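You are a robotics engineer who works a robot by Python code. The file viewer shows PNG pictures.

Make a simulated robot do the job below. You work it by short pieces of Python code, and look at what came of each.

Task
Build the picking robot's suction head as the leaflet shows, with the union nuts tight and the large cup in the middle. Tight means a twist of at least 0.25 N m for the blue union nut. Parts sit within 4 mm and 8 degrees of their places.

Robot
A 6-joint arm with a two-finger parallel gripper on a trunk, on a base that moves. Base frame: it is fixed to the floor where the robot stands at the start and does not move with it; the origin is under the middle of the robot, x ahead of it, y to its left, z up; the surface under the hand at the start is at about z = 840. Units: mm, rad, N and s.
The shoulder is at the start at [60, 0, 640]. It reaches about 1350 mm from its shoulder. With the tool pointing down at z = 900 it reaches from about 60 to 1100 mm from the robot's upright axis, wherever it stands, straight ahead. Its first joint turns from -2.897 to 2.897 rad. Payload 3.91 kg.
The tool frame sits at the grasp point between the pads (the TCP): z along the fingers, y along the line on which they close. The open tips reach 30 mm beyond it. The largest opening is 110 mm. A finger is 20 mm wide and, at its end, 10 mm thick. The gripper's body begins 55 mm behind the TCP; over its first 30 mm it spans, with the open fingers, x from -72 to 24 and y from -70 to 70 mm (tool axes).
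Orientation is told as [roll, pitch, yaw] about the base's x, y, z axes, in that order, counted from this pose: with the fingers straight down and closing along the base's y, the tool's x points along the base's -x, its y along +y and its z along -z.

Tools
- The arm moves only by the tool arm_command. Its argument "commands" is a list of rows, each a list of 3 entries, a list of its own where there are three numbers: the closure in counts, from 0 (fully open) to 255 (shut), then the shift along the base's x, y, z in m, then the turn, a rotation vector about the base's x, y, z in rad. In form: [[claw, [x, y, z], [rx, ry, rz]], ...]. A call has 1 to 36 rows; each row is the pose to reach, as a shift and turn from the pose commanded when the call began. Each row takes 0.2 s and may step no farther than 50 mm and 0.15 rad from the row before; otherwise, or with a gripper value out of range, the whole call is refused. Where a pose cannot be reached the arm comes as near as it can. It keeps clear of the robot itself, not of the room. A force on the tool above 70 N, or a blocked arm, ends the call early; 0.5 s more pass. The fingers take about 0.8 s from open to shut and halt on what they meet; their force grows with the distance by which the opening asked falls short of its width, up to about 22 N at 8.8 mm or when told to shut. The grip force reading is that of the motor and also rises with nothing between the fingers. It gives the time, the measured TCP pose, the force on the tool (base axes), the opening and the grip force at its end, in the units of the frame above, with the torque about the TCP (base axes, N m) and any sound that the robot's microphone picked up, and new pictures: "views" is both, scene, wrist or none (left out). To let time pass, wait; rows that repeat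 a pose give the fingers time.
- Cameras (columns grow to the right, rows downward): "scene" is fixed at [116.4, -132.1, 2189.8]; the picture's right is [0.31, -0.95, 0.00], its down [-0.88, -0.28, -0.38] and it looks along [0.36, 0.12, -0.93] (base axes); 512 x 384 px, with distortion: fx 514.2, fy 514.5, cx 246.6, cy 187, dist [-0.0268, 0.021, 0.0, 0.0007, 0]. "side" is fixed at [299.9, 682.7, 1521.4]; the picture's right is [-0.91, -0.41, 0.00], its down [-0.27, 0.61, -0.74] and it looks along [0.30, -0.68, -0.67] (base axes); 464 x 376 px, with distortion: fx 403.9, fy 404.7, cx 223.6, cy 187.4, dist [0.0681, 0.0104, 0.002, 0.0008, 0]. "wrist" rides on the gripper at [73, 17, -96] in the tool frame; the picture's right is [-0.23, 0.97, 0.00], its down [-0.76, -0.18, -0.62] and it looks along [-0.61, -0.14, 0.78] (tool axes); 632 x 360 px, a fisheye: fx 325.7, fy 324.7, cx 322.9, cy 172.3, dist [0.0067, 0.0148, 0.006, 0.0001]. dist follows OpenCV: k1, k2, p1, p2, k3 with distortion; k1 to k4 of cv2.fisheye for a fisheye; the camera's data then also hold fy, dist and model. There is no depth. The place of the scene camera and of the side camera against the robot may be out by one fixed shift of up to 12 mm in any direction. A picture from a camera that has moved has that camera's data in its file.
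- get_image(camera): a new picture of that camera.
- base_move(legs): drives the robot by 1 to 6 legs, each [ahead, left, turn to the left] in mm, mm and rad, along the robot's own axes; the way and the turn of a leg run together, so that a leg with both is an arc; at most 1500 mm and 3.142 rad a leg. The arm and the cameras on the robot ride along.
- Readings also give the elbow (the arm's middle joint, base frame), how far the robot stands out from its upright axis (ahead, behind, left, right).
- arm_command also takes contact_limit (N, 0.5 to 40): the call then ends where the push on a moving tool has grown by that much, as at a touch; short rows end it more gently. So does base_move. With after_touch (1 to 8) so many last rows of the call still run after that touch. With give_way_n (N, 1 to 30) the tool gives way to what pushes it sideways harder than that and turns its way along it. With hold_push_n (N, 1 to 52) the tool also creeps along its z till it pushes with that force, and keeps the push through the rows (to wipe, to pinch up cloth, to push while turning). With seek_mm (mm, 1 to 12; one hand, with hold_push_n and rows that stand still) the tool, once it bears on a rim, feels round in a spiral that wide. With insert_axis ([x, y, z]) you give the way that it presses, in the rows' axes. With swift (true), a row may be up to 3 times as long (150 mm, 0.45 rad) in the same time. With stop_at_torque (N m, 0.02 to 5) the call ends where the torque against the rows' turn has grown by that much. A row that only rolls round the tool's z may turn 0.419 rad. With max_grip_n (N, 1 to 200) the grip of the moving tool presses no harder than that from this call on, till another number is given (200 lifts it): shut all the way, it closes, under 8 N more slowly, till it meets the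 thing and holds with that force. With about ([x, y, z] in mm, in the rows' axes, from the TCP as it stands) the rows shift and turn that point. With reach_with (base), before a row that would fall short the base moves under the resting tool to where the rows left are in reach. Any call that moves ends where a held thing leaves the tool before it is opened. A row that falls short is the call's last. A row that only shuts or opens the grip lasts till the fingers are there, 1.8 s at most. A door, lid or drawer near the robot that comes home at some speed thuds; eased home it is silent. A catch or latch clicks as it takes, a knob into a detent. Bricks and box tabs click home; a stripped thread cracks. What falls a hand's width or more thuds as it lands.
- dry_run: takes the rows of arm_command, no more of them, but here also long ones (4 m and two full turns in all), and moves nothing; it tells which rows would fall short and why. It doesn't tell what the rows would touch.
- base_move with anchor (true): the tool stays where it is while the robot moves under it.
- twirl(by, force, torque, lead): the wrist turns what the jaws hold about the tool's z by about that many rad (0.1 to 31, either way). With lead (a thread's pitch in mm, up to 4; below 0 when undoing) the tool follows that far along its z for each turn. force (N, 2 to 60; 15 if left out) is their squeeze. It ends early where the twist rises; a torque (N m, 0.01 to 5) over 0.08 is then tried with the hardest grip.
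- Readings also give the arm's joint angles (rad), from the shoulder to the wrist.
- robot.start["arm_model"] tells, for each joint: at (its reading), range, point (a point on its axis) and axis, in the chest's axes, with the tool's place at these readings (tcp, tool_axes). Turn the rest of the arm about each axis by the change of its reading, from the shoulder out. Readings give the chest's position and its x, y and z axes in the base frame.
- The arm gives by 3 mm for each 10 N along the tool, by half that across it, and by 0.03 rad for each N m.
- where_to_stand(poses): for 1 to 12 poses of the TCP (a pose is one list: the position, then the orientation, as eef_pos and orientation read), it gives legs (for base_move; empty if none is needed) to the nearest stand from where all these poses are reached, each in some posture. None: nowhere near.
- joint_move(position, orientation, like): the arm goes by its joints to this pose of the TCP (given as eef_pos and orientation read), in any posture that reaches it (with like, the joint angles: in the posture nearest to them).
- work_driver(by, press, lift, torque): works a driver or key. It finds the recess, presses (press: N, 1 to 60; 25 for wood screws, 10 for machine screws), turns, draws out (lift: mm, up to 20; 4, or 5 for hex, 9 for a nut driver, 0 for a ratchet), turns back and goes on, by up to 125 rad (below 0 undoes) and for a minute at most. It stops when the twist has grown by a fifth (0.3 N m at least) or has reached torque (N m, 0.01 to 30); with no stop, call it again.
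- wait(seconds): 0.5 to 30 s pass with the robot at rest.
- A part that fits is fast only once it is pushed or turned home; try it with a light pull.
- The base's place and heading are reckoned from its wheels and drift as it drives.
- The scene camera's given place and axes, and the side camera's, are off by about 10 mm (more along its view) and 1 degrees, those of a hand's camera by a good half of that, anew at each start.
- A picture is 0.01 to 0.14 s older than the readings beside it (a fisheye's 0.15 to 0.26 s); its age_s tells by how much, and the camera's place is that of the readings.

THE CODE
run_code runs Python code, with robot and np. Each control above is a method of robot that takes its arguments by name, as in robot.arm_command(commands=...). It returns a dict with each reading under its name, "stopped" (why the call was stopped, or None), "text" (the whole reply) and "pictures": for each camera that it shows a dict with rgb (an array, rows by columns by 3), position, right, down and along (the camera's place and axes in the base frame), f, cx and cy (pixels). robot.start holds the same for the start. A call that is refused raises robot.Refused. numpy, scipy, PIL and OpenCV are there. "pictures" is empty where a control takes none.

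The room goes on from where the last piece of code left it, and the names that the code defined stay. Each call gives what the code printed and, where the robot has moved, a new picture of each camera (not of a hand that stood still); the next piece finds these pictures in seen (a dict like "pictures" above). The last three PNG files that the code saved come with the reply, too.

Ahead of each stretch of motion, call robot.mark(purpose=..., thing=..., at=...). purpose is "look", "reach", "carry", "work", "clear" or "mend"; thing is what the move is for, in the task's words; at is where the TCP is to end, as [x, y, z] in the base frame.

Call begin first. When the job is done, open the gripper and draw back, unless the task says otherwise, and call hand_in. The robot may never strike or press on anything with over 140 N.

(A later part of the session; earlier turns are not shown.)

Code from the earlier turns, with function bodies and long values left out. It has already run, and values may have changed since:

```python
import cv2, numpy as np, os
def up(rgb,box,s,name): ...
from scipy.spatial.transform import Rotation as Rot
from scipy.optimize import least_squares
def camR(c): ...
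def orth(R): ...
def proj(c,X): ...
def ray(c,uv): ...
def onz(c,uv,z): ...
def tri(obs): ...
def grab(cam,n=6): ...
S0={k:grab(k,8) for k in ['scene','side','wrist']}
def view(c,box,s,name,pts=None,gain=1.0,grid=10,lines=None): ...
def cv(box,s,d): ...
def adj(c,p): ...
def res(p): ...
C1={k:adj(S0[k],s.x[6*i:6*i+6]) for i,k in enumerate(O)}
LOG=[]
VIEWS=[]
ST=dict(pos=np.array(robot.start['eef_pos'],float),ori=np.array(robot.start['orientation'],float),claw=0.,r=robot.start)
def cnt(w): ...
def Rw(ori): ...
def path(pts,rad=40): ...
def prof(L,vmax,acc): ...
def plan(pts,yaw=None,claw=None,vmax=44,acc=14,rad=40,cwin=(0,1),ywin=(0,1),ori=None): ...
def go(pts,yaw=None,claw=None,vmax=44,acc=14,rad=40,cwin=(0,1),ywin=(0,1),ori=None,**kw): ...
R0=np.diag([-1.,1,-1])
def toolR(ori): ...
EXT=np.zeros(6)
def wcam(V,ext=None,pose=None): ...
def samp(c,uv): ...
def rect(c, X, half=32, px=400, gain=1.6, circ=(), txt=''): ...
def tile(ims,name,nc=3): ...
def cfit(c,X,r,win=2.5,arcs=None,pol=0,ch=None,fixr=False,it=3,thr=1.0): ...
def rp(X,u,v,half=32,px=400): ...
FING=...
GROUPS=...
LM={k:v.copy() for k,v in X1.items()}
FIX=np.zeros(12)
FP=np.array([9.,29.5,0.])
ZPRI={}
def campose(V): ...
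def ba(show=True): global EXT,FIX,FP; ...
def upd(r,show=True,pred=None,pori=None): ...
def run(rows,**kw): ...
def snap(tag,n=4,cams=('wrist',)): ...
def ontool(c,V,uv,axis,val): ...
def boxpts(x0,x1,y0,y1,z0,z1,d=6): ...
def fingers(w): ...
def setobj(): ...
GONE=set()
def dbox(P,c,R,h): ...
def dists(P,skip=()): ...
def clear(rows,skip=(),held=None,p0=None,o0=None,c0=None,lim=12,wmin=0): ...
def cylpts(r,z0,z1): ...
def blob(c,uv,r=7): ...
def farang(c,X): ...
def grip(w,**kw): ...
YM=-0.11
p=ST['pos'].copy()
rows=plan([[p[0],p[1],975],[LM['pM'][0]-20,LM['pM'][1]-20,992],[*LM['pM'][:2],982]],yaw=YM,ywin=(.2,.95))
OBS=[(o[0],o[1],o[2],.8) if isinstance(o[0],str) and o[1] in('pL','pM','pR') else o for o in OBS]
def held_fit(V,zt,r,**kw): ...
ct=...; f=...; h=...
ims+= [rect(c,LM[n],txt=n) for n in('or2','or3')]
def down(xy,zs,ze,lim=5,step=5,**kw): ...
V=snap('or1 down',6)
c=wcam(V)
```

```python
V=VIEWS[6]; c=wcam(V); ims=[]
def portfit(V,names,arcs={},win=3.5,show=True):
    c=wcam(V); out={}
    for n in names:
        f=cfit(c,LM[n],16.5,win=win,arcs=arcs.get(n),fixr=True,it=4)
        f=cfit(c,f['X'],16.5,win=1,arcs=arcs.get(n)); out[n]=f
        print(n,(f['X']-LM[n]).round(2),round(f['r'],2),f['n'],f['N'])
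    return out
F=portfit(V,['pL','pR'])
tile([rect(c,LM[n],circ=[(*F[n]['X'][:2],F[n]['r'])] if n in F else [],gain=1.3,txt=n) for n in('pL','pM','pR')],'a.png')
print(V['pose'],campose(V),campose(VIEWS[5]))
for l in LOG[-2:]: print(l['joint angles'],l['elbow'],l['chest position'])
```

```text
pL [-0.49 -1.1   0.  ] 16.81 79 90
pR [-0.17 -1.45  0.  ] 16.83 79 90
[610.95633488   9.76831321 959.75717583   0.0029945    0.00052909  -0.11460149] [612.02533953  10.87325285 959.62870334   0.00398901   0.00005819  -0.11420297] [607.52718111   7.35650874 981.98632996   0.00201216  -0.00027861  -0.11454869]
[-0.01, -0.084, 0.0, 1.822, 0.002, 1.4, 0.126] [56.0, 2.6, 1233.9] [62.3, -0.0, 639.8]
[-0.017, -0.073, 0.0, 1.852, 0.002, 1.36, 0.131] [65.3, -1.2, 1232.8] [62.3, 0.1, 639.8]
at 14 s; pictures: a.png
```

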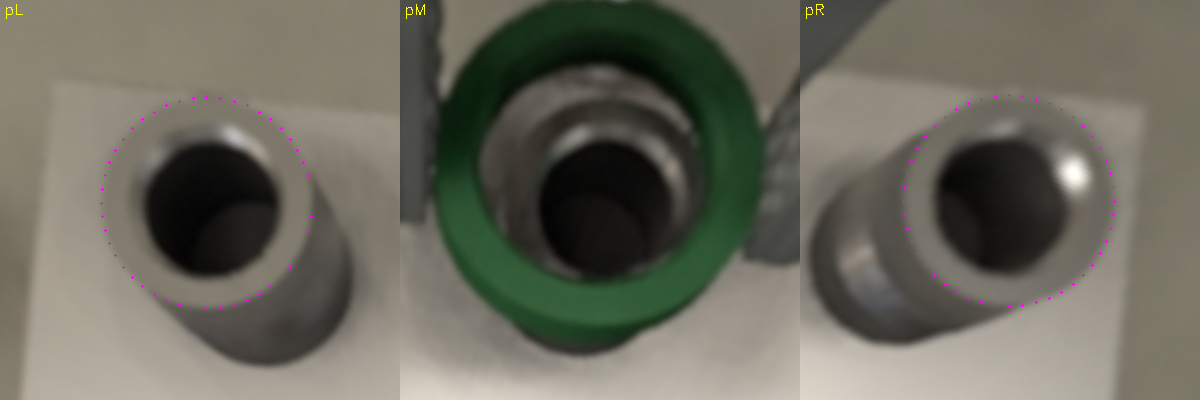

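```python
for n in F: OBS.append((6,n,F[n]['uv'],.4))
for n,uv in dict(scrNR=(170.8,44.2),mNR=(103,110.3),mFR=(150,189),mFL=(545.5,109.5)).items(): pass
import inspect
SIG={1:[2.5,.8,2.5,.003,.003,.002],3:[.8,.8,1.5,.002,.002,.005],5:[3,3,2,.003,.003,.004]}
def ba(show=True):
    global EXT,FIX,FP
    nm=sorted({o[1] for o in OBS}); vs=sorted({o[0] for o in OBS if not isinstance(o[0],str)})
    by={}
    for o in OBS: by.setdefault(o[0],[]).append(o)
    by={k:(np.array([nm.index(o[1]) for o in v]),np.array([o[2] for o in v]),np.array([o[3] for o in v])[:,None]) for k,v in by.items()}
    pri={i:(np.r_[VIEWS[i]['pos'],VIEWS[i]['ori']]+campose(VIEWS[i]))/2 for i in vs}
    def res(p,dbg=False):
        ext=p[:6]; fx=p[6:18]; fp=p[18:21]; po=p[21:21+6*len(vs)].reshape(-1,6); X=p[21+6*len(vs):].reshape(-1,3); r=[]
        r+=[ext[:3]/4,ext[3:]/.008,fx[:3]/9,fx[3:6]/.012,fx[6:9]/9,fx[9:]/.012,(fp-[9,29.7,0])/[1,.7,.3]]
        for k,(ix,uv,sg) in by.items():
            if k=='scene': c=adj(S0[k],fx[:6])
            elif k=='side': c=adj(S0[k],fx[6:])
            else: c=wcam(VIEWS[k],ext,po[vs.index(k)])
            e=proj(c,X[ix])-uv; r.append((e/sg).ravel())
            if dbg:
                for j,q,s_ in zip(ix,e,sg):
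                    if np.abs(q).max()>2.5*s_: print('  outlier',k,nm[j],q.round(1))
        for j,i in enumerate(vs): r.append((po[j]-pri[i])/SIG.get(i,[.6,.6,.6,.0015,.0015,.0015]))
        c=wcam(VIEWS[0],ext,np.zeros(6))
        e=proj(c,[R0@np.array([sx*fp[0],sy*(VIEWS[i]['w']/2+fp[2]),fp[1]]) for i,sy,sx,uv in FING])-np.array([f[3] for f in FING]); r.append(e.ravel()/.7)
        for g in GROUPS:
            g=[n for n in g if n in nm]
            r.append(np.array([(X[nm.index(n),2]-X[nm.index(g[0]),2])/.3 for n in g[1:]]))
        r.append((X[nm.index('pL')]+X[nm.index('pR')]-2*X[nm.index('pM')])/.1)
        r.append(np.array([(X[nm.index(n),2]-z)/s_ for n,(z,s_) in ZPRI.items() if n in nm]))
        r.append((X-np.array([LM[n] for n in nm])).ravel()/100)
        return np.concatenate(r)
    p0=np.r_[EXT,FIX,FP,np.array([VIEWS[i].get('pose',pri[i]) for i in vs]).ravel(),np.array([LM[n] for n in nm]).ravel()]
    s=least_squares(res,p0,loss='soft_l1',f_scale=1.5,x_scale='jac',max_nfev=25); p=s.x
    sdv=np.sqrt(np.diag(np.linalg.inv(s.jac.T@s.jac)))
    EXT=p[:6].copy();FIX=p[6:18].copy();FP=p[18:21].copy()
    for j,i in enumerate(vs): VIEWS[i]['pose']=p[21+6*j:27+6*j].copy()
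    for j,n in enumerate(nm): LM[n]=p[21+6*len(vs)+3*j:][:3].copy()
    C1['scene']=adj(S0['scene'],FIX[:6]);C1['side']=adj(S0['side'],FIX[6:])
    if show:
        res(p,True); print('rms',np.sqrt(np.mean(s.fun**2)).round(2),'EXT',EXT.round(4),'sd',sdv[:6].round(4),'FP',FP.round(2))
        for j,i in enumerate(vs): print('v',i,(VIEWS[i]['pose']-pri[i]).round(4),VIEWS[i]['pose'].round(3))
        print({n:LM[n].round(1).tolist() for n in nm})
c=wcam(V)
OBS+=[(6,'scrNR',np.array([170.8,44.2]),.6),(6,'mNR',np.array([103,110.3]),1.2),(6,'stemA',np.array([621,225.]),1.5)]
ba()
def prof(L,vmax,acc):
    n=2
    while True:
        v=np.array([min(vmax,acc*(i+.6),acc*[.04,.25,.7][n-1-i] if n-1-i<3 else acc*(n-i-2.5)) for i in range(n)])
        if v.sum()>=L or n>=36: break
        n+=1
    return np.cumsum(v)/v.sum()
V=VIEWS[6]
for zt in(25.5,26.5):
    ct,f=held_fit(V,zt,24.9,arcs=[(-70,45)],pol=1,ch=[1,-.6,.6],win=3); print(zt,f)
print('port in hand',Rot.from_euler('z',-V['pose'][5]).apply(LM['pM']-V['pose'][:3]))
```

```text
rms 0.44 EXT [ 1.3193  0.0029 -4.906  -0.0015  0.0125 -0.0037] sd [0.6475 0.4718 1.1098 0.0031 0.0029 0.0019] FP [ 9.35 29.87  0.2 ]
v 0 [-0.3872  0.0048  0.2842  0.0003 -0.0001 -0.0002] [ 629.19  -123.751 1094.001    0.       0.001    0.001]
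v 1 [ 0.3879 -0.3017 -1.6081 -0.0016  0.0009  0.    ] [ 483.379 -114.182  934.497    0.003    0.001    0.001]
v 2 [ 0.2172 -0.0409 -0.3944 -0.0001 -0.      0.0002] [ 480.364 -118.327  879.742    0.016   -0.049   -0.003]
v 3 [ 0.9454 -0.1474 -0.1184  0.0002 -0.0001  0.0061] [ 481.664 -117.479  876.037    0.      -0.001   -0.544]
v 4 [ 0.0883  0.4476  0.295   0.0002 -0.     -0.0002] [ 479.862 -117.42   870.281   -0.001    0.003   -0.549]
v 5 [-2.5967 -3.1042  0.1713 -0.0036  0.0014 -0.0005] [604.517   4.024 982.515  -0.002   0.002  -0.115]
v 6 [-0.3213  0.003  -0.1315  0.0004 -0.0002 -0.0003] [610.991  10.14  959.583   0.003   0.     -0.115]
{'blk1': [691.1, 361.3, 849.0], 'blk2': [545.9, 195.7, 849.0], 'blk3': [458.1, -199.1, 849.0], 'cupA': [732.2, 283.6, 875.5], 'cupB': [641.8, 237.8, 875.5], 'cupL': [481.5, 124.2, 875.0], 'fil1': [762.0, 350.2, 866.0], 'fil2': [481.5, -260.3, 865.9], 'fil3': [400.5, -351.4, 866.0], 'lfL': [752.1, 86.5, 844.9], 'lfR': [699.2, -329.5, 844.9], 'mFL': [655.9, 136.9, 902.8], 'mFR': [628.5, -130.0, 902.8], 'mNL': [590.0, 143.4, 902.8], 'mNR': [561.9, -121.5, 902.8], 'nut1': [861.8, 150.5, 874.5], 'nut2': [465.4, -350.9, 874.5], 'nut3': [620.0, -400.5, 874.4], 'or1': [481.0, -117.6, 844.0], 'or2': [568.5, -255.1, 844.0], 'or3': [728.4, -413.3, 844.0], 'pL': [618.9, 96.3, 927.5], 'pM': [609.1, 6.9, 927.6], 'pR': [599.4, -82.4, 927.6], 'scrNL': [571.9, 106.2, 851.5], 'scrNR': [552.2, -82.5, 851.5], 'spkA': [471.2, -67.1, 836.6], 'spr1': [555.7, 414.3, 879.5], 'spr2': [778.0, 152.4, 875.8], 'stemA': [794.7, 230.4, 922.6], 'stemB': [581.7, 328.8, 922.7], 'stemC': [458.4, 22.8, 922.7]}
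25.5 {'X': array([  1.42528752,  -0.54805211, -25.5       ]), 'r': np.float64(24.973833521549015), 'n': 29, 'N': 29, 'e': 0.060289283202784816, 'uv': array([327.34978085, 133.22034504])}
26.5 {'X': array([  2.02692096,  -0.68660745, -26.5       ]), 'r': np.float64(25.16847464333501), 'n': 29, 'N': 29, 'e': 0.06060144820668967, 'uv': array([327.35161393, 133.22456915])}
port in hand [ -1.47525947  -3.38321028 -32.03234183]
at 14 s; pictures: none, as the robot has not moved
```

```python
TZ=838.; setobj()
ST['pos']=VIEWS[6]['pose'][:3].copy()
d=Rot.from_euler('z',-.115).apply([-3.3,-2.7,0]); print(d)
k=int(ST['claw']); zs=[.8,.8,-1.5,-5,-10,-15,-20,-23,-25]; fs=[.6,1,1,1,1,1,1,1,1]
rows=[[k,[float(d[0]*f/1e3),float(d[1]*f/1e3),z/1e3],[0,0,0]] for z,f in zip(zs,fs)]
run(rows,contact_limit=5)
V=snap('or1 down2',6); c=wcam(V)
view(c,(160,20,500,260),3,'a.png',gain=1.2,grid=20)
```

```text
[-3.58801885 -2.30350185  0.        ]
t 15.3 pos [607.3, 7.0, 956.2] ori [0.002, -0.002, -0.115] F [0.9, -0.1, 0.1] T [-0.04, 0.0, 0.03] w 49.0 gf 19.0 stop stopped in row 6: the force on the tool changed by as much as was asked; the commanded pose now lies on the row's line, as far along as the tool got
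    {'stopped in row 6': "the force on the tool changed by as much as was asked; the commanded pose now lies on the row's line, as far along as the tool got"}
view 7 or1 down2
at 15 s; pictures: scene, wrist, side, a.png
```

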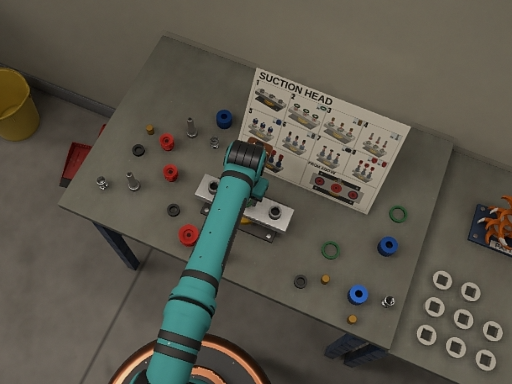

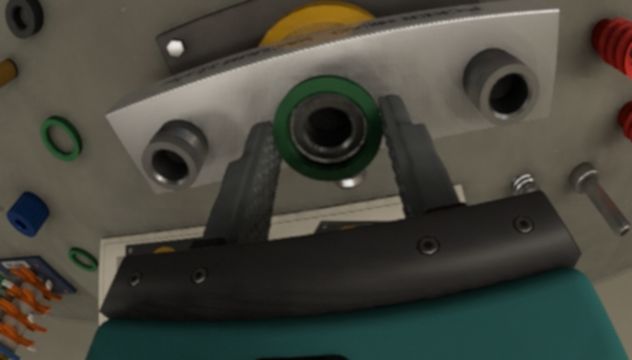

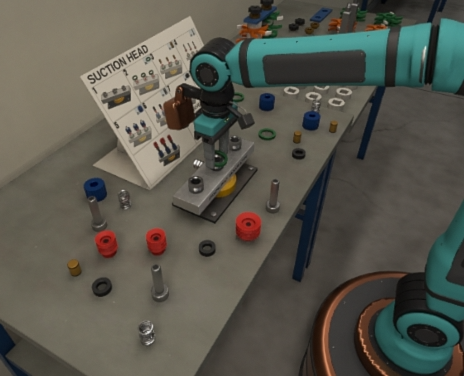

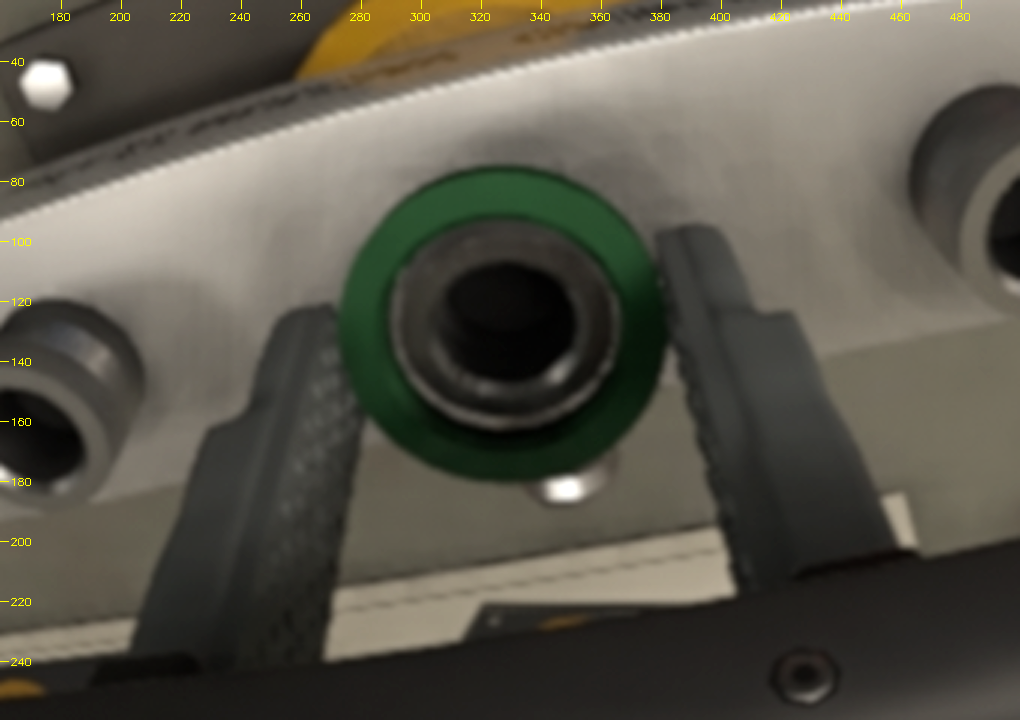

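```python
V=VIEWS[7]; c=wcam(V)
F=portfit(V,['pL','pR'],win=2.5); print(V['pose'])
def pnp(V,obs):
    p0=V['pose'].copy()
    def res(p):
        c=wcam(V,pose=p); return np.r_[np.concatenate([(proj(c,X)[0]-uv)/s for X,uv,s in obs]),(p-p0)/[2,2,1.,.002,.002,.002]]
    s=least_squares(res,p0); V['pose']=s.x; print('pose',s.x.round(3),'d',(s.x-p0).round(3),'res',s.fun[:-6].round(1)); return s.x
pnp(V,[(LM[n],F[n]['uv'],.4) for n in F]+[(LM['scrNR'],np.array([175.1,47.7]),.6)])
c=wcam(V); ct=wcam(V,pose=np.zeros(6))
pm=Rot.from_euler('xyz',V['pose'][3:]).inv().apply(LM['pM']-V['pose'][:3]); print('port in hand',pm)
a=np.linspace(0,2*np.pi,60)
def ringpts(r,dz,cx,cy,cz,tilt): return Rot.from_euler('y',-tilt).apply(np.c_[r*np.cos(a),r*np.sin(a),np.full(60,dz)])+[cx,cy,cz]
ims=[]
for cx,cz,t in[(1.5,-29,.17),(1.5,-29,.24)]:
    L=[proj(ct,ringpts(25,3,cx,-.6,cz,t)),proj(ct,ringpts(17.6,3,cx,-.6,cz,t)),proj(ct,ringpts(16.5,0,*pm,0))]
    ims.append(view(c,(265,65,390,190),5,None,gain=2.2,lines=L))
tile(ims,'a.png',2)
view(c,(265,65,390,190),8,'b.png',gain=2.5)
```

```text
pL [0.21 0.41 0.  ] 16.76 83 90
pR [0.3  0.69 0.  ] 16.68 78 90
[607.59144922   7.63627631 956.45330281   0.0026782   -0.00284299  -0.11479062]
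pose [607.239   7.114 956.645   0.003  -0.003  -0.115] d [-0.353 -0.522  0.192  0.    -0.    -0.   ] res [ 0.1  0.  -0.1 -0.1 -0.   0.2]
port in hand [  1.82072622  -0.02579114 -29.1002856 ]
at 15 s; pictures: a.png, b.png
```

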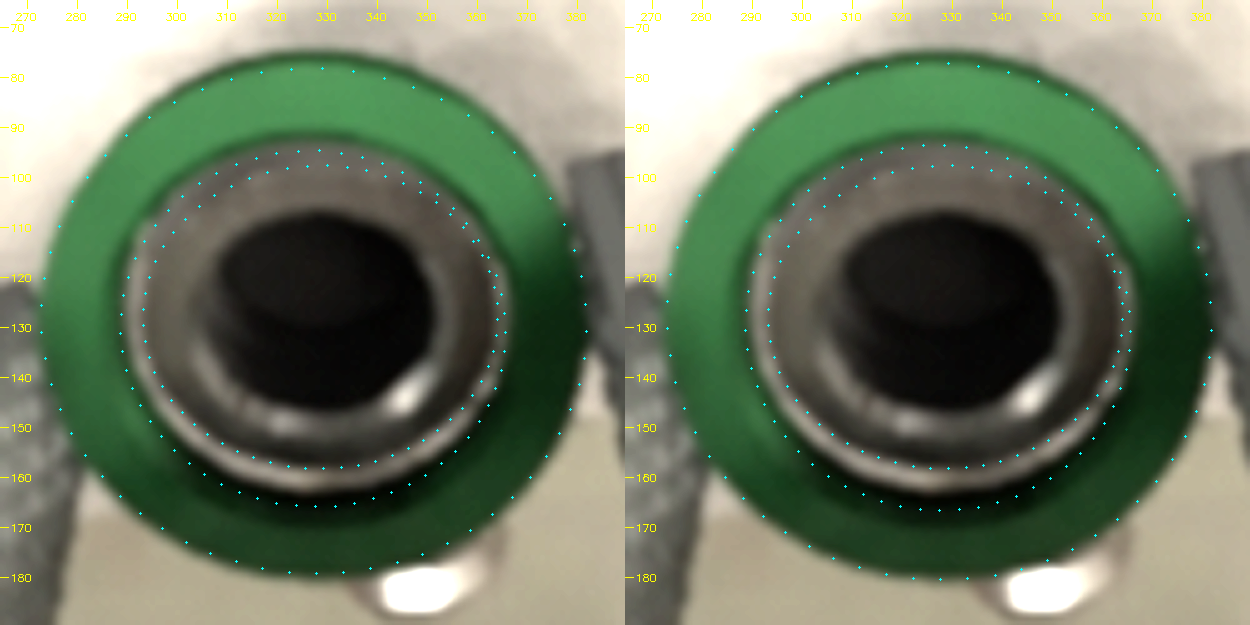

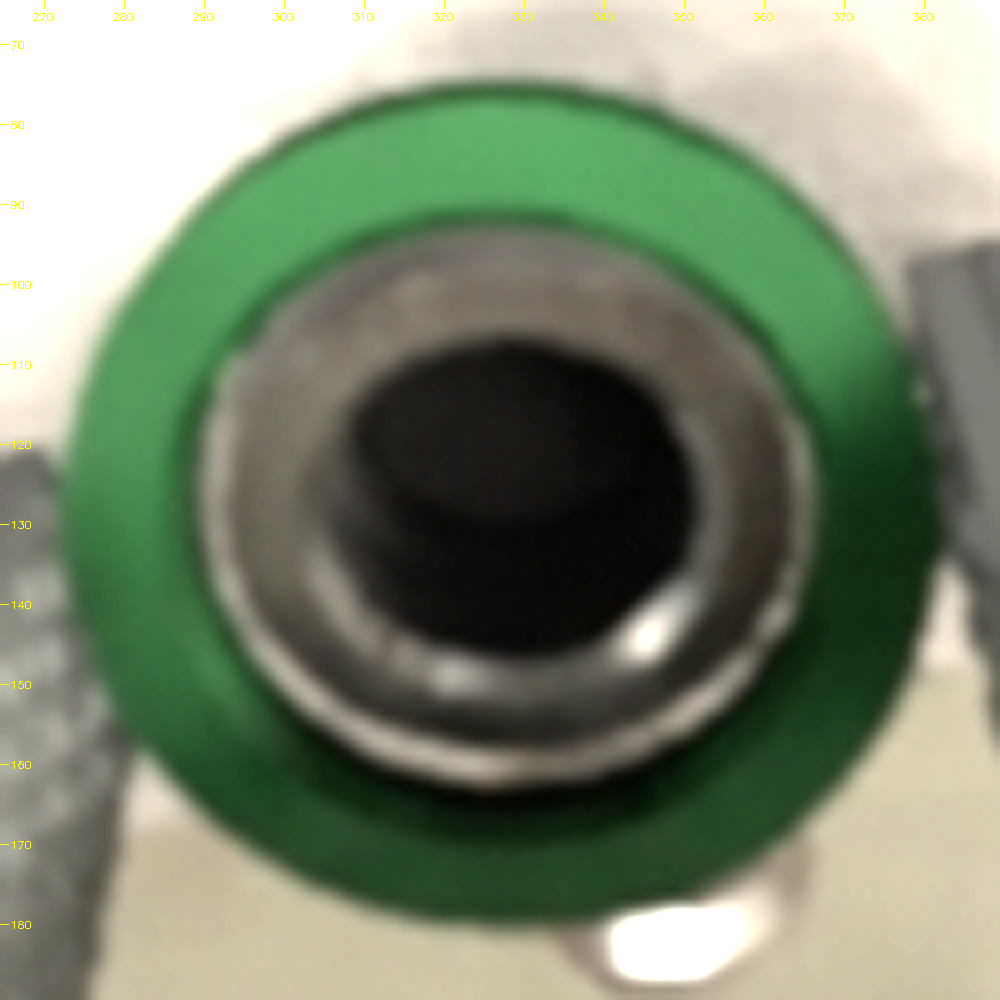

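```python
ST['pos']=V['pose'][:3].copy()
d=Rot.from_euler('z',-.115).apply([0.8,0.6,0])
zs=[0,-1,-3,-5,-8,-12,-16,-19,-21.5]; 
rows=[[k,[float(d[0]/1e3),float(d[1]/1e3),z/1e3],[0,0,0]] for z in zs]
robot.mark(purpose='mend',thing='green O-ring on middle port',at=[608,7.5,935])
run(rows,contact_limit=12)
V=snap('or1 down3',6); c=wcam(V)
view(c,(160,20,500,260),3,'a.png',gain=1.4,grid=20)
```

```text
t 17.5 pos [607.9, 8.2, 938.2] ori [0.0, -0.004, -0.115] F [1.8, -2.3, 4.3] T [-0.09, 0.03, 0.0] w 49.1 gf 19.3 stop None
view 8 or1 down3
at 17 s; pictures: scene, wrist, side, a.png
```

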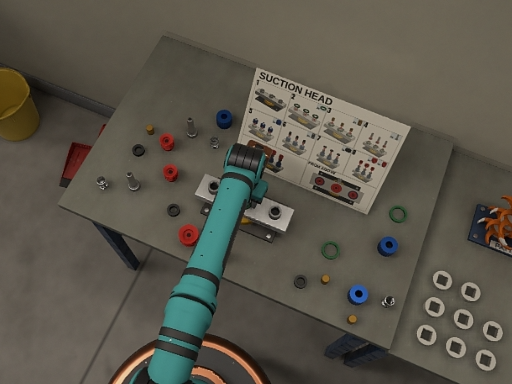

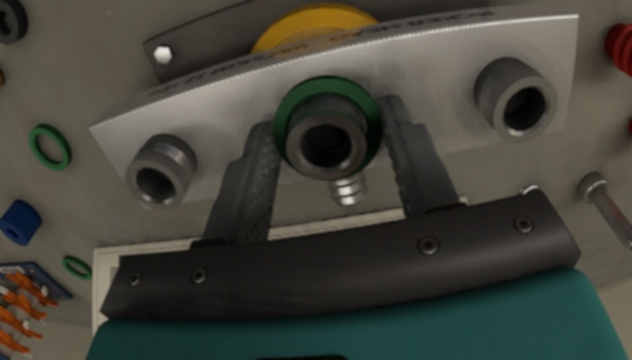

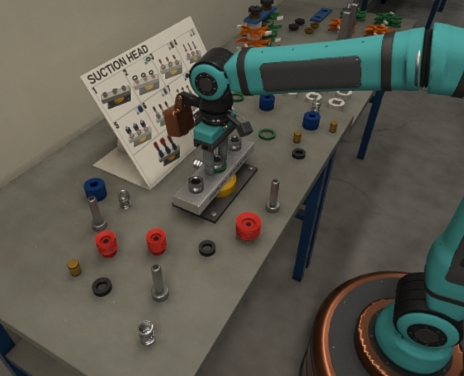

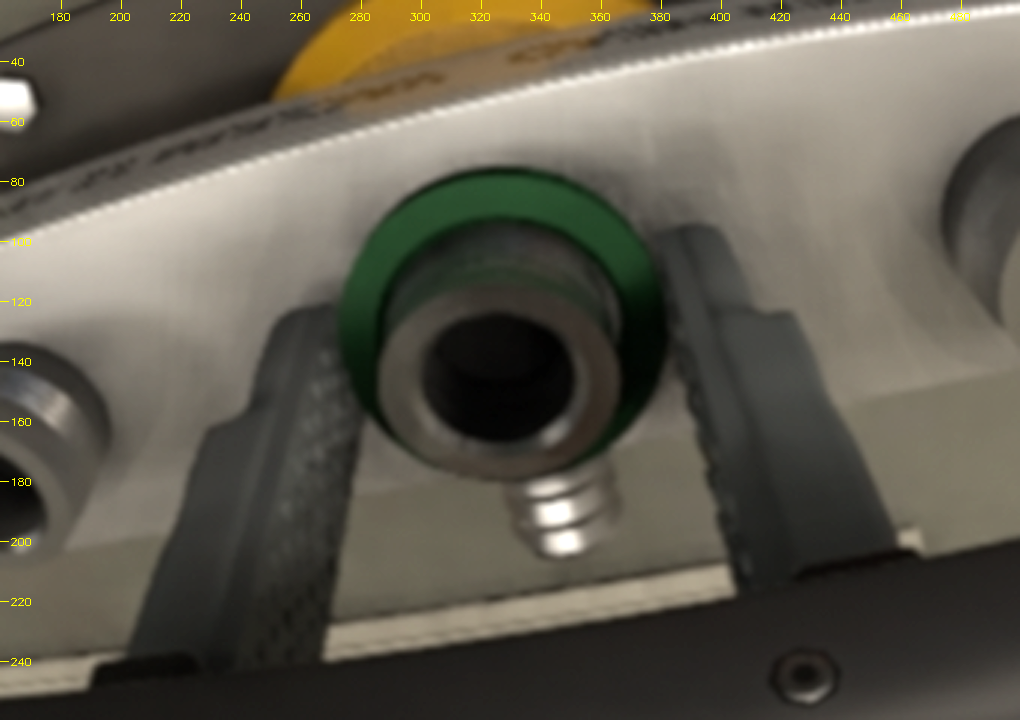

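```python
F=portfit(V,['pL','pM','pR'],win=2.5)
for n in F: OBS.append((8,n,F[n]['uv'],.4))
robot.mark(purpose='carry',thing='green O-ring on middle port',at=[608,7.5,935])
run([[k,[0,-.0002,-.0015],[0,0,0]],[k,[0,-.0003,-.003],[0,0,0]]],contact_limit=12)
robot.mark(purpose='clear',thing='green O-ring',at=[608,7.5,935])
grip(62)
V=snap('or1 released',6); c=wcam(V)
view(c,(160,20,500,260),3,'a.png',gain=1.4,grid=20)
```

```text
pL [-2.11 -1.16  0.  ] 16.44 82 90
pM [-1.59  0.42  0.  ] 16.68 67 90
pR [-1.72  2.29  0.  ] 16.38 81 90
t 18.1 pos [608.8, 6.5, 936.6] ori [0.0, -0.004, -0.114] F [3.8, 2.2, 9.9] T [-0.08, 0.07, 0.04] w 49.0 gf 19.5 stop None
t 19.1 pos [608.9, 6.0, 936.6] ori [0.0, -0.002, -0.115] F [0.1, 0.3, 0.8] T [-0.04, 0.05, -0.02] w 62.2 gf 0.1 stop None
    {'mean force': [0.31, 0.35, 1.23]}
view 9 or1 released
at 19 s; pictures: scene, wrist, side, a.png
```

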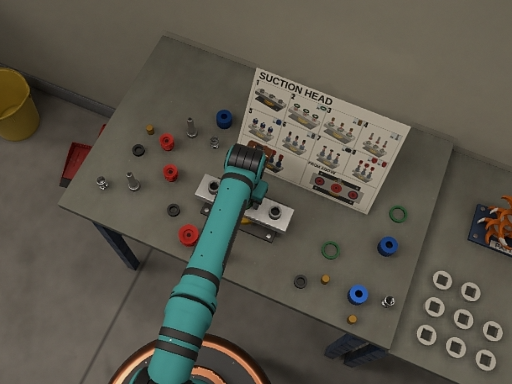

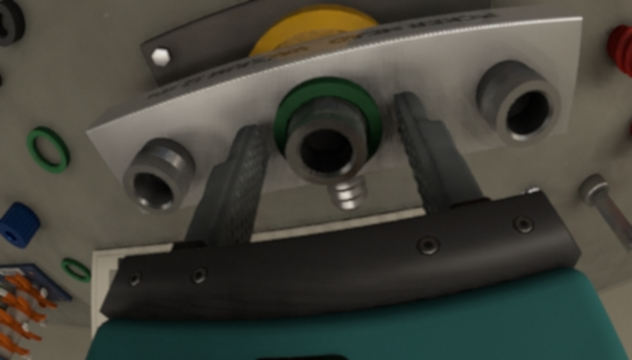

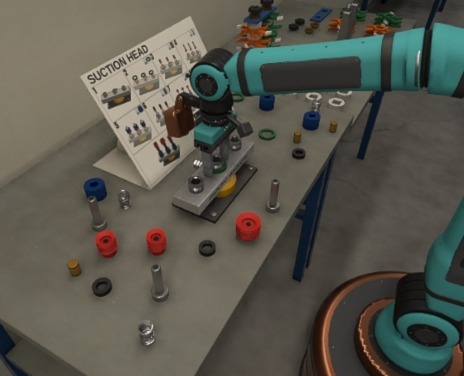

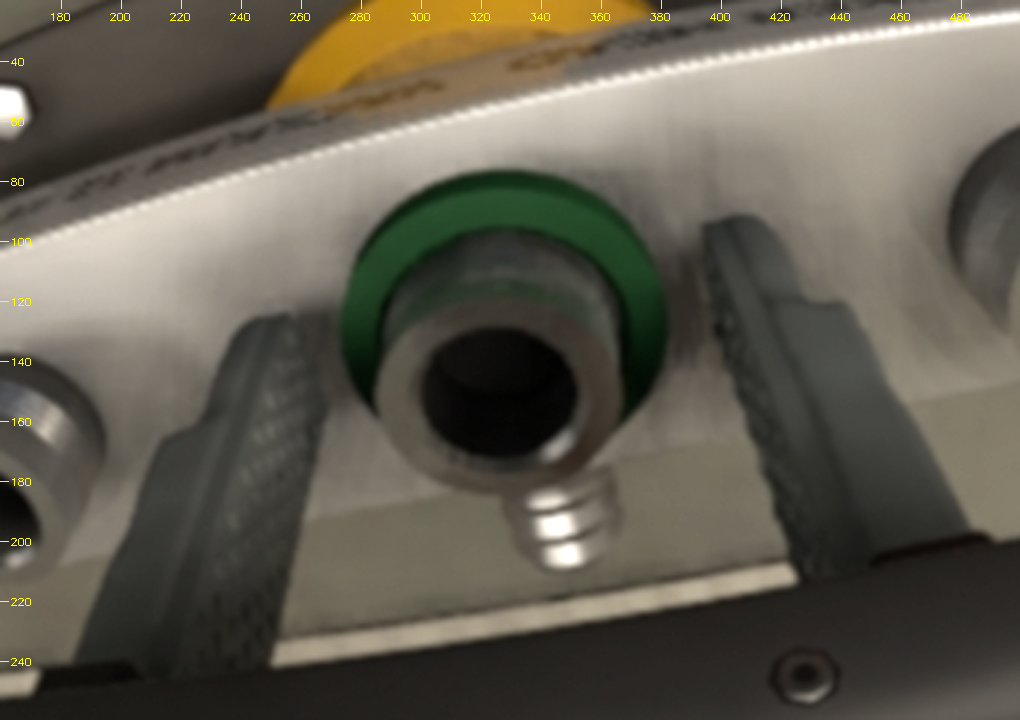

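```python
V=VIEWS[9]; V['pose']=(np.r_[V['pos'],V['ori']]+campose(V))/2
F=portfit(V,['pL','pM','pR'],win=2.5)
for n in F: OBS.append((9,n,F[n]['uv'],.4))
OBS.append((9,'scrNR',np.array([160.5,56.7]),.7))
SIG[8]=[.7,.7,1.5,.002,.002,.002]
ba(); setobj()
ST['pos']=V['pose'][:3].copy()
def reach(tgt,yaw,w,zup,thing,zend,skip=(),ywin=(.15,.9),pts=None,dry=False,cwin=(.2,.9),**kw):
    p=ST['pos']; tgt=np.array(tgt,float)
    if pts is None: pts=[[p[0],p[1],zup],[tgt[0],tgt[1],zup],tgt] if zup>tgt[2]+5 else [[p[0],p[1],zup],tgt]
    rows=plan(pts,yaw=yaw,claw=cnt(w),ywin=ywin,cwin=cwin,**kw); L=clear(rows,skip=skip)
    if dry: return rows
    assert not L or L[0][0]>1.0
    robot.mark(purpose='reach',thing=thing,at=[float(tgt[0]),float(tgt[1]),float(zend)]); return run(rows)
reach([*LM['or2'][:2],905],-.11,62,985,'second green O-ring',870)
V=snap('hover or2',6); c=wcam(V)
def ringfit(V,n,ro=25.,z=None,arc=95):
    c=wcam(V); X=LM[n].copy(); a=farang(c,X)
    if z is not None: X[2]=z
    f=cfit(c,X,ro,arcs=[(a-arc,a+arc)],pol=1,ch=[1,-.6,.6],win=4,it=4)
    h=cfit(c,f['X'],17.6,arcs=[(a+85,a+275)],pol=-1,ch=[1,-.6,.6])
    print(n,f['X'].round(2),round(f['r'],2),f['n'],'inner',h['X'].round(2),round(h['r'],2),h['n'])
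    tile([rect(c,X,circ=[(*f['X'][:2],f['r']),(*h['X'][:2],h['r'])])],'a.png',1); return f
f=ringfit(V,'or2'); print(V['pose'])
```

```text
pL [ 0.81 -0.78  0.  ] 16.88 85 90
pM [ 0.81 -1.41  0.  ] 16.94 73 90
pR [ 0.9  -2.13  0.  ] 16.86 71 90
rms 0.45 EXT [ 1.296   0.0726 -4.8778 -0.0014  0.013  -0.0041] sd [0.6398 0.4039 1.1047 0.0031 0.0025 0.0018] FP [ 9.35 29.87  0.2 ]
v 0 [-0.4245 -0.0167  0.2947  0.0002 -0.0001 -0.0002] [ 629.153 -123.773 1094.011    0.       0.001    0.001]
v 1 [ 0.4274 -0.3405 -1.5361 -0.0016  0.0008  0.0001] [ 483.418 -114.221  934.569    0.003    0.001    0.001]
v 2 [ 0.2688 -0.0797 -0.3037 -0.0001 -0.      0.0003] [ 480.416 -118.366  879.833    0.016   -0.049   -0.003]
v 3 [ 0.9757 -0.214  -0.0219  0.0002 -0.0001  0.0062] [ 481.694 -117.545  876.134    0.      -0.001   -0.543]
v 4 [ 0.126   0.3785  0.3716  0.0003 -0.0001 -0.0002] [ 479.899 -117.489  870.357   -0.001    0.003   -0.549]
v 5 [-2.5621 -3.3037  0.2701 -0.0035  0.0016 -0.0003] [604.552   3.825 982.613  -0.002   0.002  -0.115]
v 6 [-0.2957 -0.1697 -0.004   0.0002 -0.0002 -0.0003] [611.017   9.967 959.71    0.003   0.     -0.115]
v 8 [ 0.245  -0.4802  1.2714 -0.0002 -0.     -0.0001] [608.722   7.886 939.315   0.     -0.004  -0.115]
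v 9 [-0.2775  0.9841 -0.5584  0.0004 -0.     -0.0002] [608.517   7.844 936.136   0.002  -0.003  -0.115]
{'blk1': [691.3, 360.9, 849.2], 'blk2': [546.0, 195.4, 849.2], 'blk3': [458.1, -199.1, 849.2], 'cupA': [732.2, 283.2, 875.7], 'cupB': [641.9, 237.4, 875.7], 'cupL': [481.6, 124.0, 875.3], 'fil1': [762.1, 349.7, 866.1], 'fil2': [481.5, -260.2, 866.1], 'fil3': [400.4, -351.2, 866.1], 'lfL': [752.0, 86.2, 845.1], 'lfR': [698.9, -329.5, 845.1], 'mFL': [655.9, 136.6, 903.0], 'mFR': [628.4, -130.0, 903.0], 'mNL': [590.0, 143.1, 903.0], 'mNR': [561.8, -121.6, 903.0], 'nut1': [861.7, 150.1, 874.6], 'nut2': [465.3, -350.8, 874.7], 'nut3': [619.8, -400.4, 874.6], 'or1': [481.0, -117.6, 844.2], 'or2': [568.4, -255.1, 844.2], 'or3': [728.1, -413.2, 844.2], 'pL': [618.8, 95.9, 928.0], 'pM': [609.0, 6.8, 928.0], 'pR': [599.3, -82.3, 928.0], 'scrNL': [571.9, 105.9, 851.7], 'scrNR': [552.1, -82.6, 851.8], 'spkA': [471.2, -67.1, 836.8], 'spr1': [555.9, 413.9, 879.7], 'spr2': [777.9, 152.1, 876.0], 'stemA': [794.6, 230.0, 922.8], 'stemB': [581.9, 328.4, 922.8], 'stemC': [458.4, 22.7, 922.8]}
clear(14 rows): [(4.6, ('fing', 'manifold'), 0), (11.6, ('fing', 'pM'), 2)]
t 22.1 pos [568.1, -256.4, 901.4] ori [-0.003, 0.002, -0.107] F [0.4, -1.0, -0.1] T [0.02, -0.01, 0.01] w 62.2 gf 0.2 stop None
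view 10 hover or2
or2 [ 568.1  -256.22  844.18] 24.95 48 inner [ 567.1  -255.9   844.18] 17.07 43
[ 568.2319226  -255.50914411  902.71906009   -0.00266861    0.00201337   -0.10679242]
at 22 s; pictures: scene, wrist, side, a.png
```

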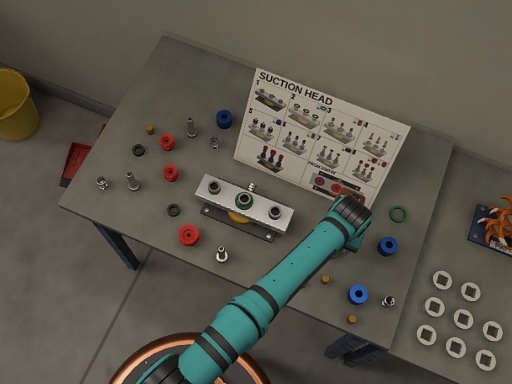

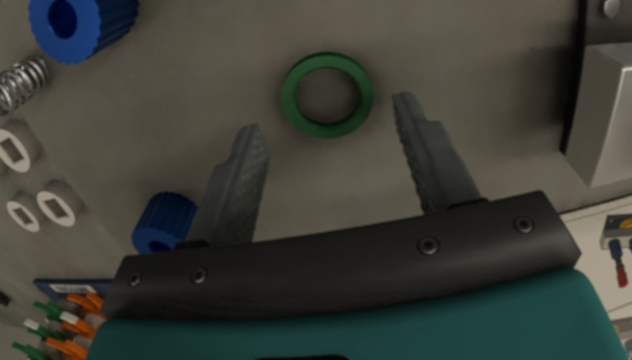

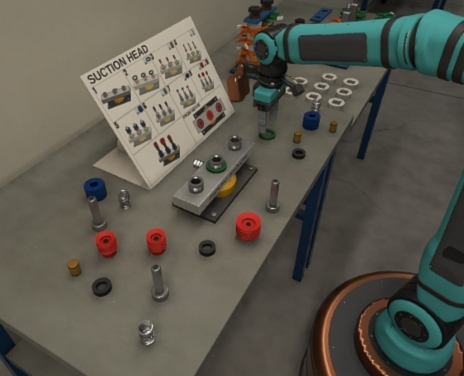

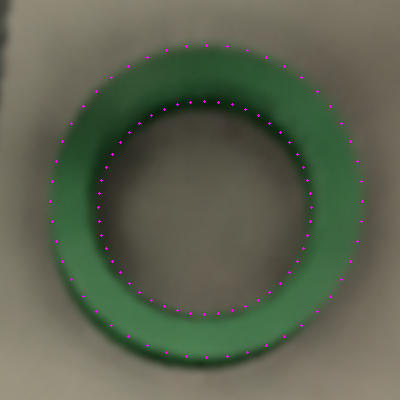

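```python
def upd(r,show=True,pred=None,pori=None):
    m=np.array(r['eef_pos'],float); o=np.array(r['orientation'],float); load=np.linalg.norm(r['ft_force'])>2
    ST['act']=m.copy()
    if pred is None or r['stopped']: ST['pos']=m; ST['loaded']=False
    elif load or (ST.get('loaded') and np.linalg.norm(pred-ST['pos'])<3): ST['pos']=pred; ST['loaded']=True
    elif np.abs(m-pred).max()<3: ST['pos']=.65*pred+.35*m; ST['loaded']=False; ST['act']=ST['pos'].copy()
    else: ST['pos']=.3*pred+.7*m; ST['loaded']=False; print('   (off prediction by',(m-pred).round(1),')')
    if pori is not None and not r['stopped']: ST['ori']=np.array(pori,float)
    else: ST['ori']=np.array([ST['ori'][0],ST['ori'][1],o[2]])
    ST['r']=r; LOG.append({k:v for k,v in r.items() if k!='pictures'})
    if show: print('t',r['time_s'],'pos',r['eef_pos'],'ori',r['orientation'],'F',r['ft_force'],'T',r['torque'],'w',r['grip_width'],'gf',r['grasp_force'],'stop',r['stopped'])
    base={'stopped','text','time_s','eef_pos','orientation','ft_force','torque','grip_width','grasp_force','joint angles','elbow','robot x, y, heading','stands out','chest position','chest axes','pictures',"joints allow a turn about the tool's z of"}
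    ex={k:v for k,v in r.items() if k not in base and not k.startswith('stopped in')}
    if ex and show: print('   ',ex)
    return r
def snap(tag,n=4,cams=('wrist',)):
    V=dict(tag=tag,pos=np.array(ST['r']['eef_pos'],float),ori=np.array(ST['r']['orientation'],float),w=ST['r']['grip_width'],est=ST['pos'].copy())
    for k in cams: V[k]=grab(k,n)
    if 'wrist' in V:
        cp=campose(V); o=V['ori'].copy(); cp[5]=o[2]+(cp[5]-o[2]+np.pi)%(2*np.pi)-np.pi
        V['pose']=np.r_[.45*ST['act']+.2*V['pos']+.35*cp[:3],(o+cp[3:])/2]
    V['i']=len(VIEWS); VIEWS.append(V); print('view',V['i'],tag,V.get('pose',np.zeros(1)).round(3)); return V
V['pose']=(np.r_[V['pos'],V['ori']]+campose(V))/2; print(V['pose'])
f=ringfit(V,'or2'); OBS.append((10,'or2',f['uv'],.4)); ST['pos']=V['pose'][:3].copy()
def pick(xy,z,w,wclose,vmax=16,**kw):
    p=ST['pos']
    rows=plan([[xy[0],xy[1],max(z+12,(p[2]+z)/2)],[xy[0],xy[1],z]],claw=cnt(w),vmax=vmax,acc=8,rad=10)
    r=run(rows)
    if np.linalg.norm(r['ft_force'])>4: print('TOUCH'); return False
    grip(wclose,**kw); return True
ok=pick(f['X'][:2]+[-.4,0],869.3,57,40)
V=snap('grip or2',4)
for zt in(25.2,):
    ct,f=held_fit(V,zt,24.9,arcs=[(-70,45)],pol=1,ch=[1,-.6,.6],win=3); print(zt,f)
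def carry(tgt,yaw,zup,thing,zend,held,wmin,pts=None,ywin=(.2,.9),dry=False,skip=(),**kw):
    p=ST['pos']; tgt=np.array(tgt,float)
    if pts is None: pts=[[p[0],p[1],zup],[tgt[0],tgt[1],zup],tgt] if zup>tgt[2]+5 else [[p[0],p[1],zup],tgt]
    rows=plan(pts,yaw=yaw,ywin=ywin,**kw); L=clear(rows,held=held,wmin=wmin,skip=skip)
    if dry: return rows
    assert not [l for l in L if l[0]<3 and l[2]>1]
    robot.mark(purpose='carry',thing=thing,at=[float(tgt[0]),float(tgt[1]),float(zend)]); return run(rows)
GONE.add('or2'); setobj()
if ok and 47<ST['r']['grip_width']<51:
    carry([LM['pL'][0]-.5,LM['pL'][1],967],-.11,988,'green O-ring to left port',935,cylpts(25,25,32),49)
    V=snap('or2 over pL',6); c=wcam(V)
    view(c,(160,20,500,260),3,'a.png',gain=1.4,grid=20)
```

```text
[ 568.17991573 -255.53592297  901.44612018   -0.00266861    0.00201337   -0.10679242]
or2 [ 567.48 -256.04  844.18] 24.76 48 inner [ 566.48 -255.72  844.18] 16.93 44
t 23.6 pos [567.2, -257.2, 869.8] ori [-0.001, -0.003, -0.104] F [-0.2, 0.7, 2.9] T [-0.11, 0.03, -0.02] w 57.3 gf 0.1 stop None
t 24.2 pos [567.4, -256.9, 869.8] ori [-0.001, -0.001, -0.104] F [1.3, -0.3, 3.6] T [-0.12, 0.04, 0.03] w 48.7 gf 19.4 stop None
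    {'mean force': [-0.02, -1.18, 2.9]}
view 11 grip or2 [ 567.9   -256.796  869.789    0.001   -0.001   -0.105]
25.2 {'X': array([  1.71352541,  -0.84438174, -25.2       ]), 'r': np.float64(24.949502789476508), 'n': 29, 'N': 29, 'e': 0.07356533974799007, 'uv': array([326.84934701, 134.22548112])}
clear(16 rows): [(2.0, ('held', 'table'), 0), (4.0, ('fing', 'table'), 0), (10.7, ('held', 'pL'), 15)]
t 27.7 pos [618.5, 95.1, 968.2] ori [-0.001, -0.001, -0.104] F [0.4, 0.2, 0.6] T [-0.02, 0.02, 0.0] w 48.7 gf 19.5 stop None
view 12 or2 over pL [618.436  96.18  966.978  -0.     -0.001  -0.106]
at 28 s; pictures: scene, wrist, side, a.png
```

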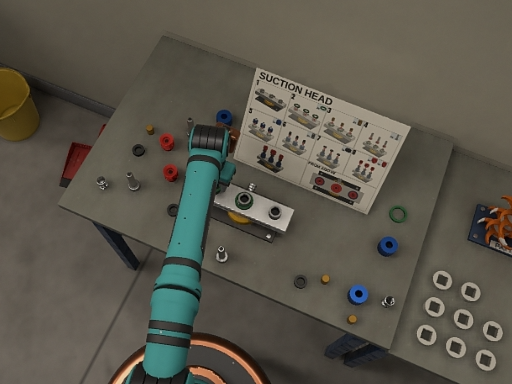

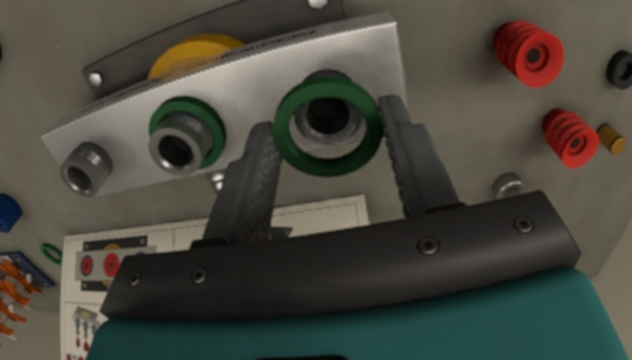

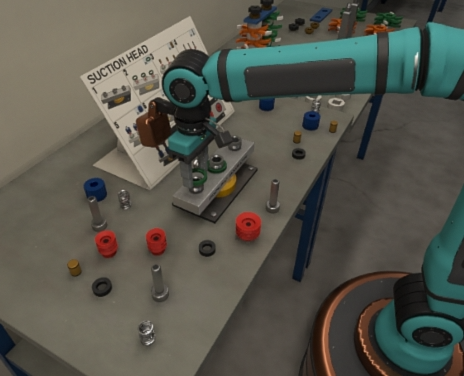

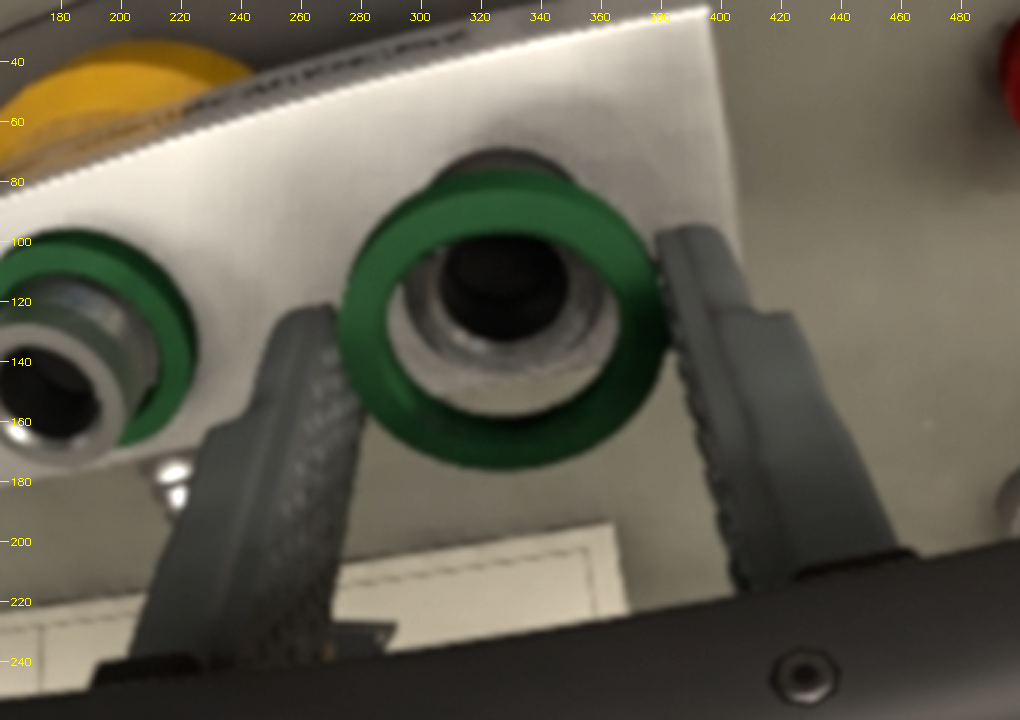

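```python
TZ=839.5; setobj()
def locate(V,arcs={},names=('pL','pM','pR'),extra=(),win=2.5,name='a.png'):
    F=portfit(V,names,arcs,win=win)
    pnp(V,[(LM[n],F[n]['uv'],.4) for n in F]+list(extra)); c=wcam(V)
    ims=[rect(c,LM[n],circ=[(*LM[n][:2],16.7)],gain=1.3,txt=n) for n in names]
    ST['pos']=V['pose'][:3].copy()
    return F,ims
def inhand(V,X): return Rw(V['pose'][3:]).inv().apply(np.array(X)-V['pose'][:3])
V=VIEWS[12]
F,ims=locate(V,{'pL':[(-95,75)]})
print('port in hand',inhand(V,LM['pL']))
def heldring(V,zt):
    ct,f=held_fit(V,zt,24.9,arcs=[(-70,45)],pol=1,ch=[1,-.6,.6],win=3,fixr=True)
    g=cfit(ct,f['X'],24.9,arcs=[(-70,45),(110,230)],pol=0,win=.8)
    h=cfit(ct,f['X'],17.5,arcs=[(75,130),(230,265)],pol=-1,ch=[1,-.6,.6],win=1.5)
    print('held',f['X'].round(2),'| both',g['X'].round(2),round(g['r'],2),g['n'],g['N'],'| inner',h['X'].round(2),round(h['r'],2))
    return g,rect(ct,[0,0,-zt],circ=[(*g['X'][:2],g['r'])],gain=2)
g,im=heldring(V,25.0)
tile(ims+[im],'a.png')
```

```text
pL [-0.23  0.16  0.  ] 16.6 30 43
pM [0.12 0.98 0.  ] 16.54 79 90
pR [0.38 1.59 0.  ] 16.48 59 90
pose [617.976  96.175 968.106   0.     -0.001  -0.107] d [-0.46  -0.005  1.127  0.     0.    -0.001] res [ 0.4  0.4 -0.4 -0.1 -0.2 -0.3]
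port in hand [  0.74879938  -0.17155019 -40.13937513]
held [  1.56  -0.74 -25.  ] | both [  1.35  -0.65 -25.  ] 25.12 46 59 | inner [ -0.79  -0.09 -25.  ] 17.35
at 28 s; pictures: a.png
```

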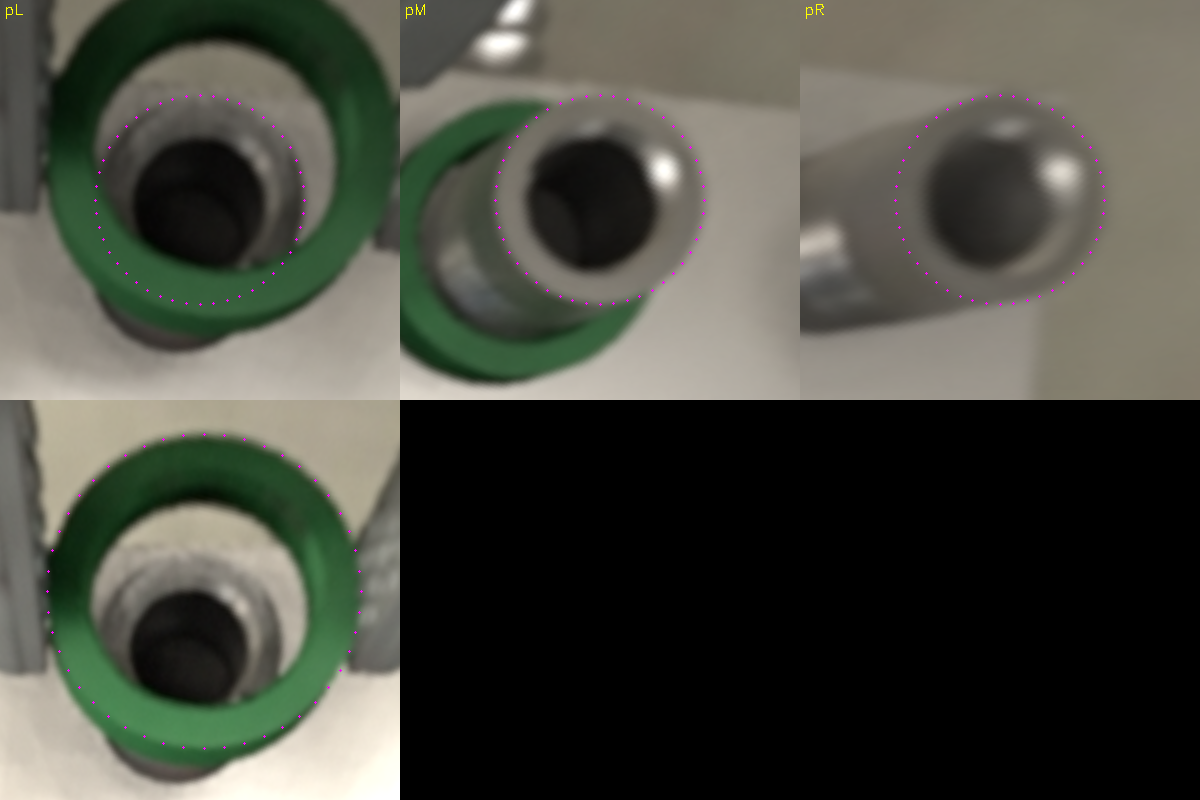

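```python
def lower(dxy,dz,lim=4,slow=None,v=5,vs=2.5,tail=True,**kw):
    # dxy in hand axes; dz total (positive down); slow=(from,to) band of small steps
    d=Rot.from_euler('z',ST['ori'][2]).apply([dxy[0],dxy[1],0]); k=int(ST['claw']); z=0; rows=[]; i=0
    while z<dz-1e-6:
        st=vs if slow and slow[0]-v<z<slow[1] else v
        if i==0: st=min(st,1.5)
        z=min(dz,z+st); f=min(1,(i+1)/2); rows.append([k,[float(d[0]*f/1e3),float(d[1]*f/1e3),float(-z/1e3)],[0,0,0]]); i+=1
    return run(rows,contact_limit=lim,**kw)
r=lower([0,.2],968.1-933.6,lim=4,slow=(7,11))
if ST['act'][2]<937:
    robot.mark(purpose='clear',thing='green O-ring',at=[618,96,934]); grip(62)
V=snap('or2 placed',6); c=wcam(V)
view(c,(160,20,500,260),3,'a.png',gain=1.4,grid=20)
```

```text
t 30.3 pos [619.6, 97.6, 935.9] ori [-0.001, -0.001, -0.104] F [-0.3, -0.4, 0.5] T [-0.03, -0.01, 0.01] w 48.7 gf 19.7 stop stopped in row 9: the force on the tool changed by as much as was asked; the commanded pose now lies on the row's line, as far along as the tool got
t 30.8 pos [619.6, 97.6, 935.9] ori [0.0, 0.001, -0.107] F [0.0, -0.1, 0.5] T [0.07, 0.04, -0.02] w 62.0 gf 0.0 stop None
    {'mean force': [-0.26, -0.15, 0.78]}
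view 13 or2 placed [619.657  97.364 935.686   0.      0.001  -0.107]
at 31 s; pictures: scene, wrist, side, a.png
```

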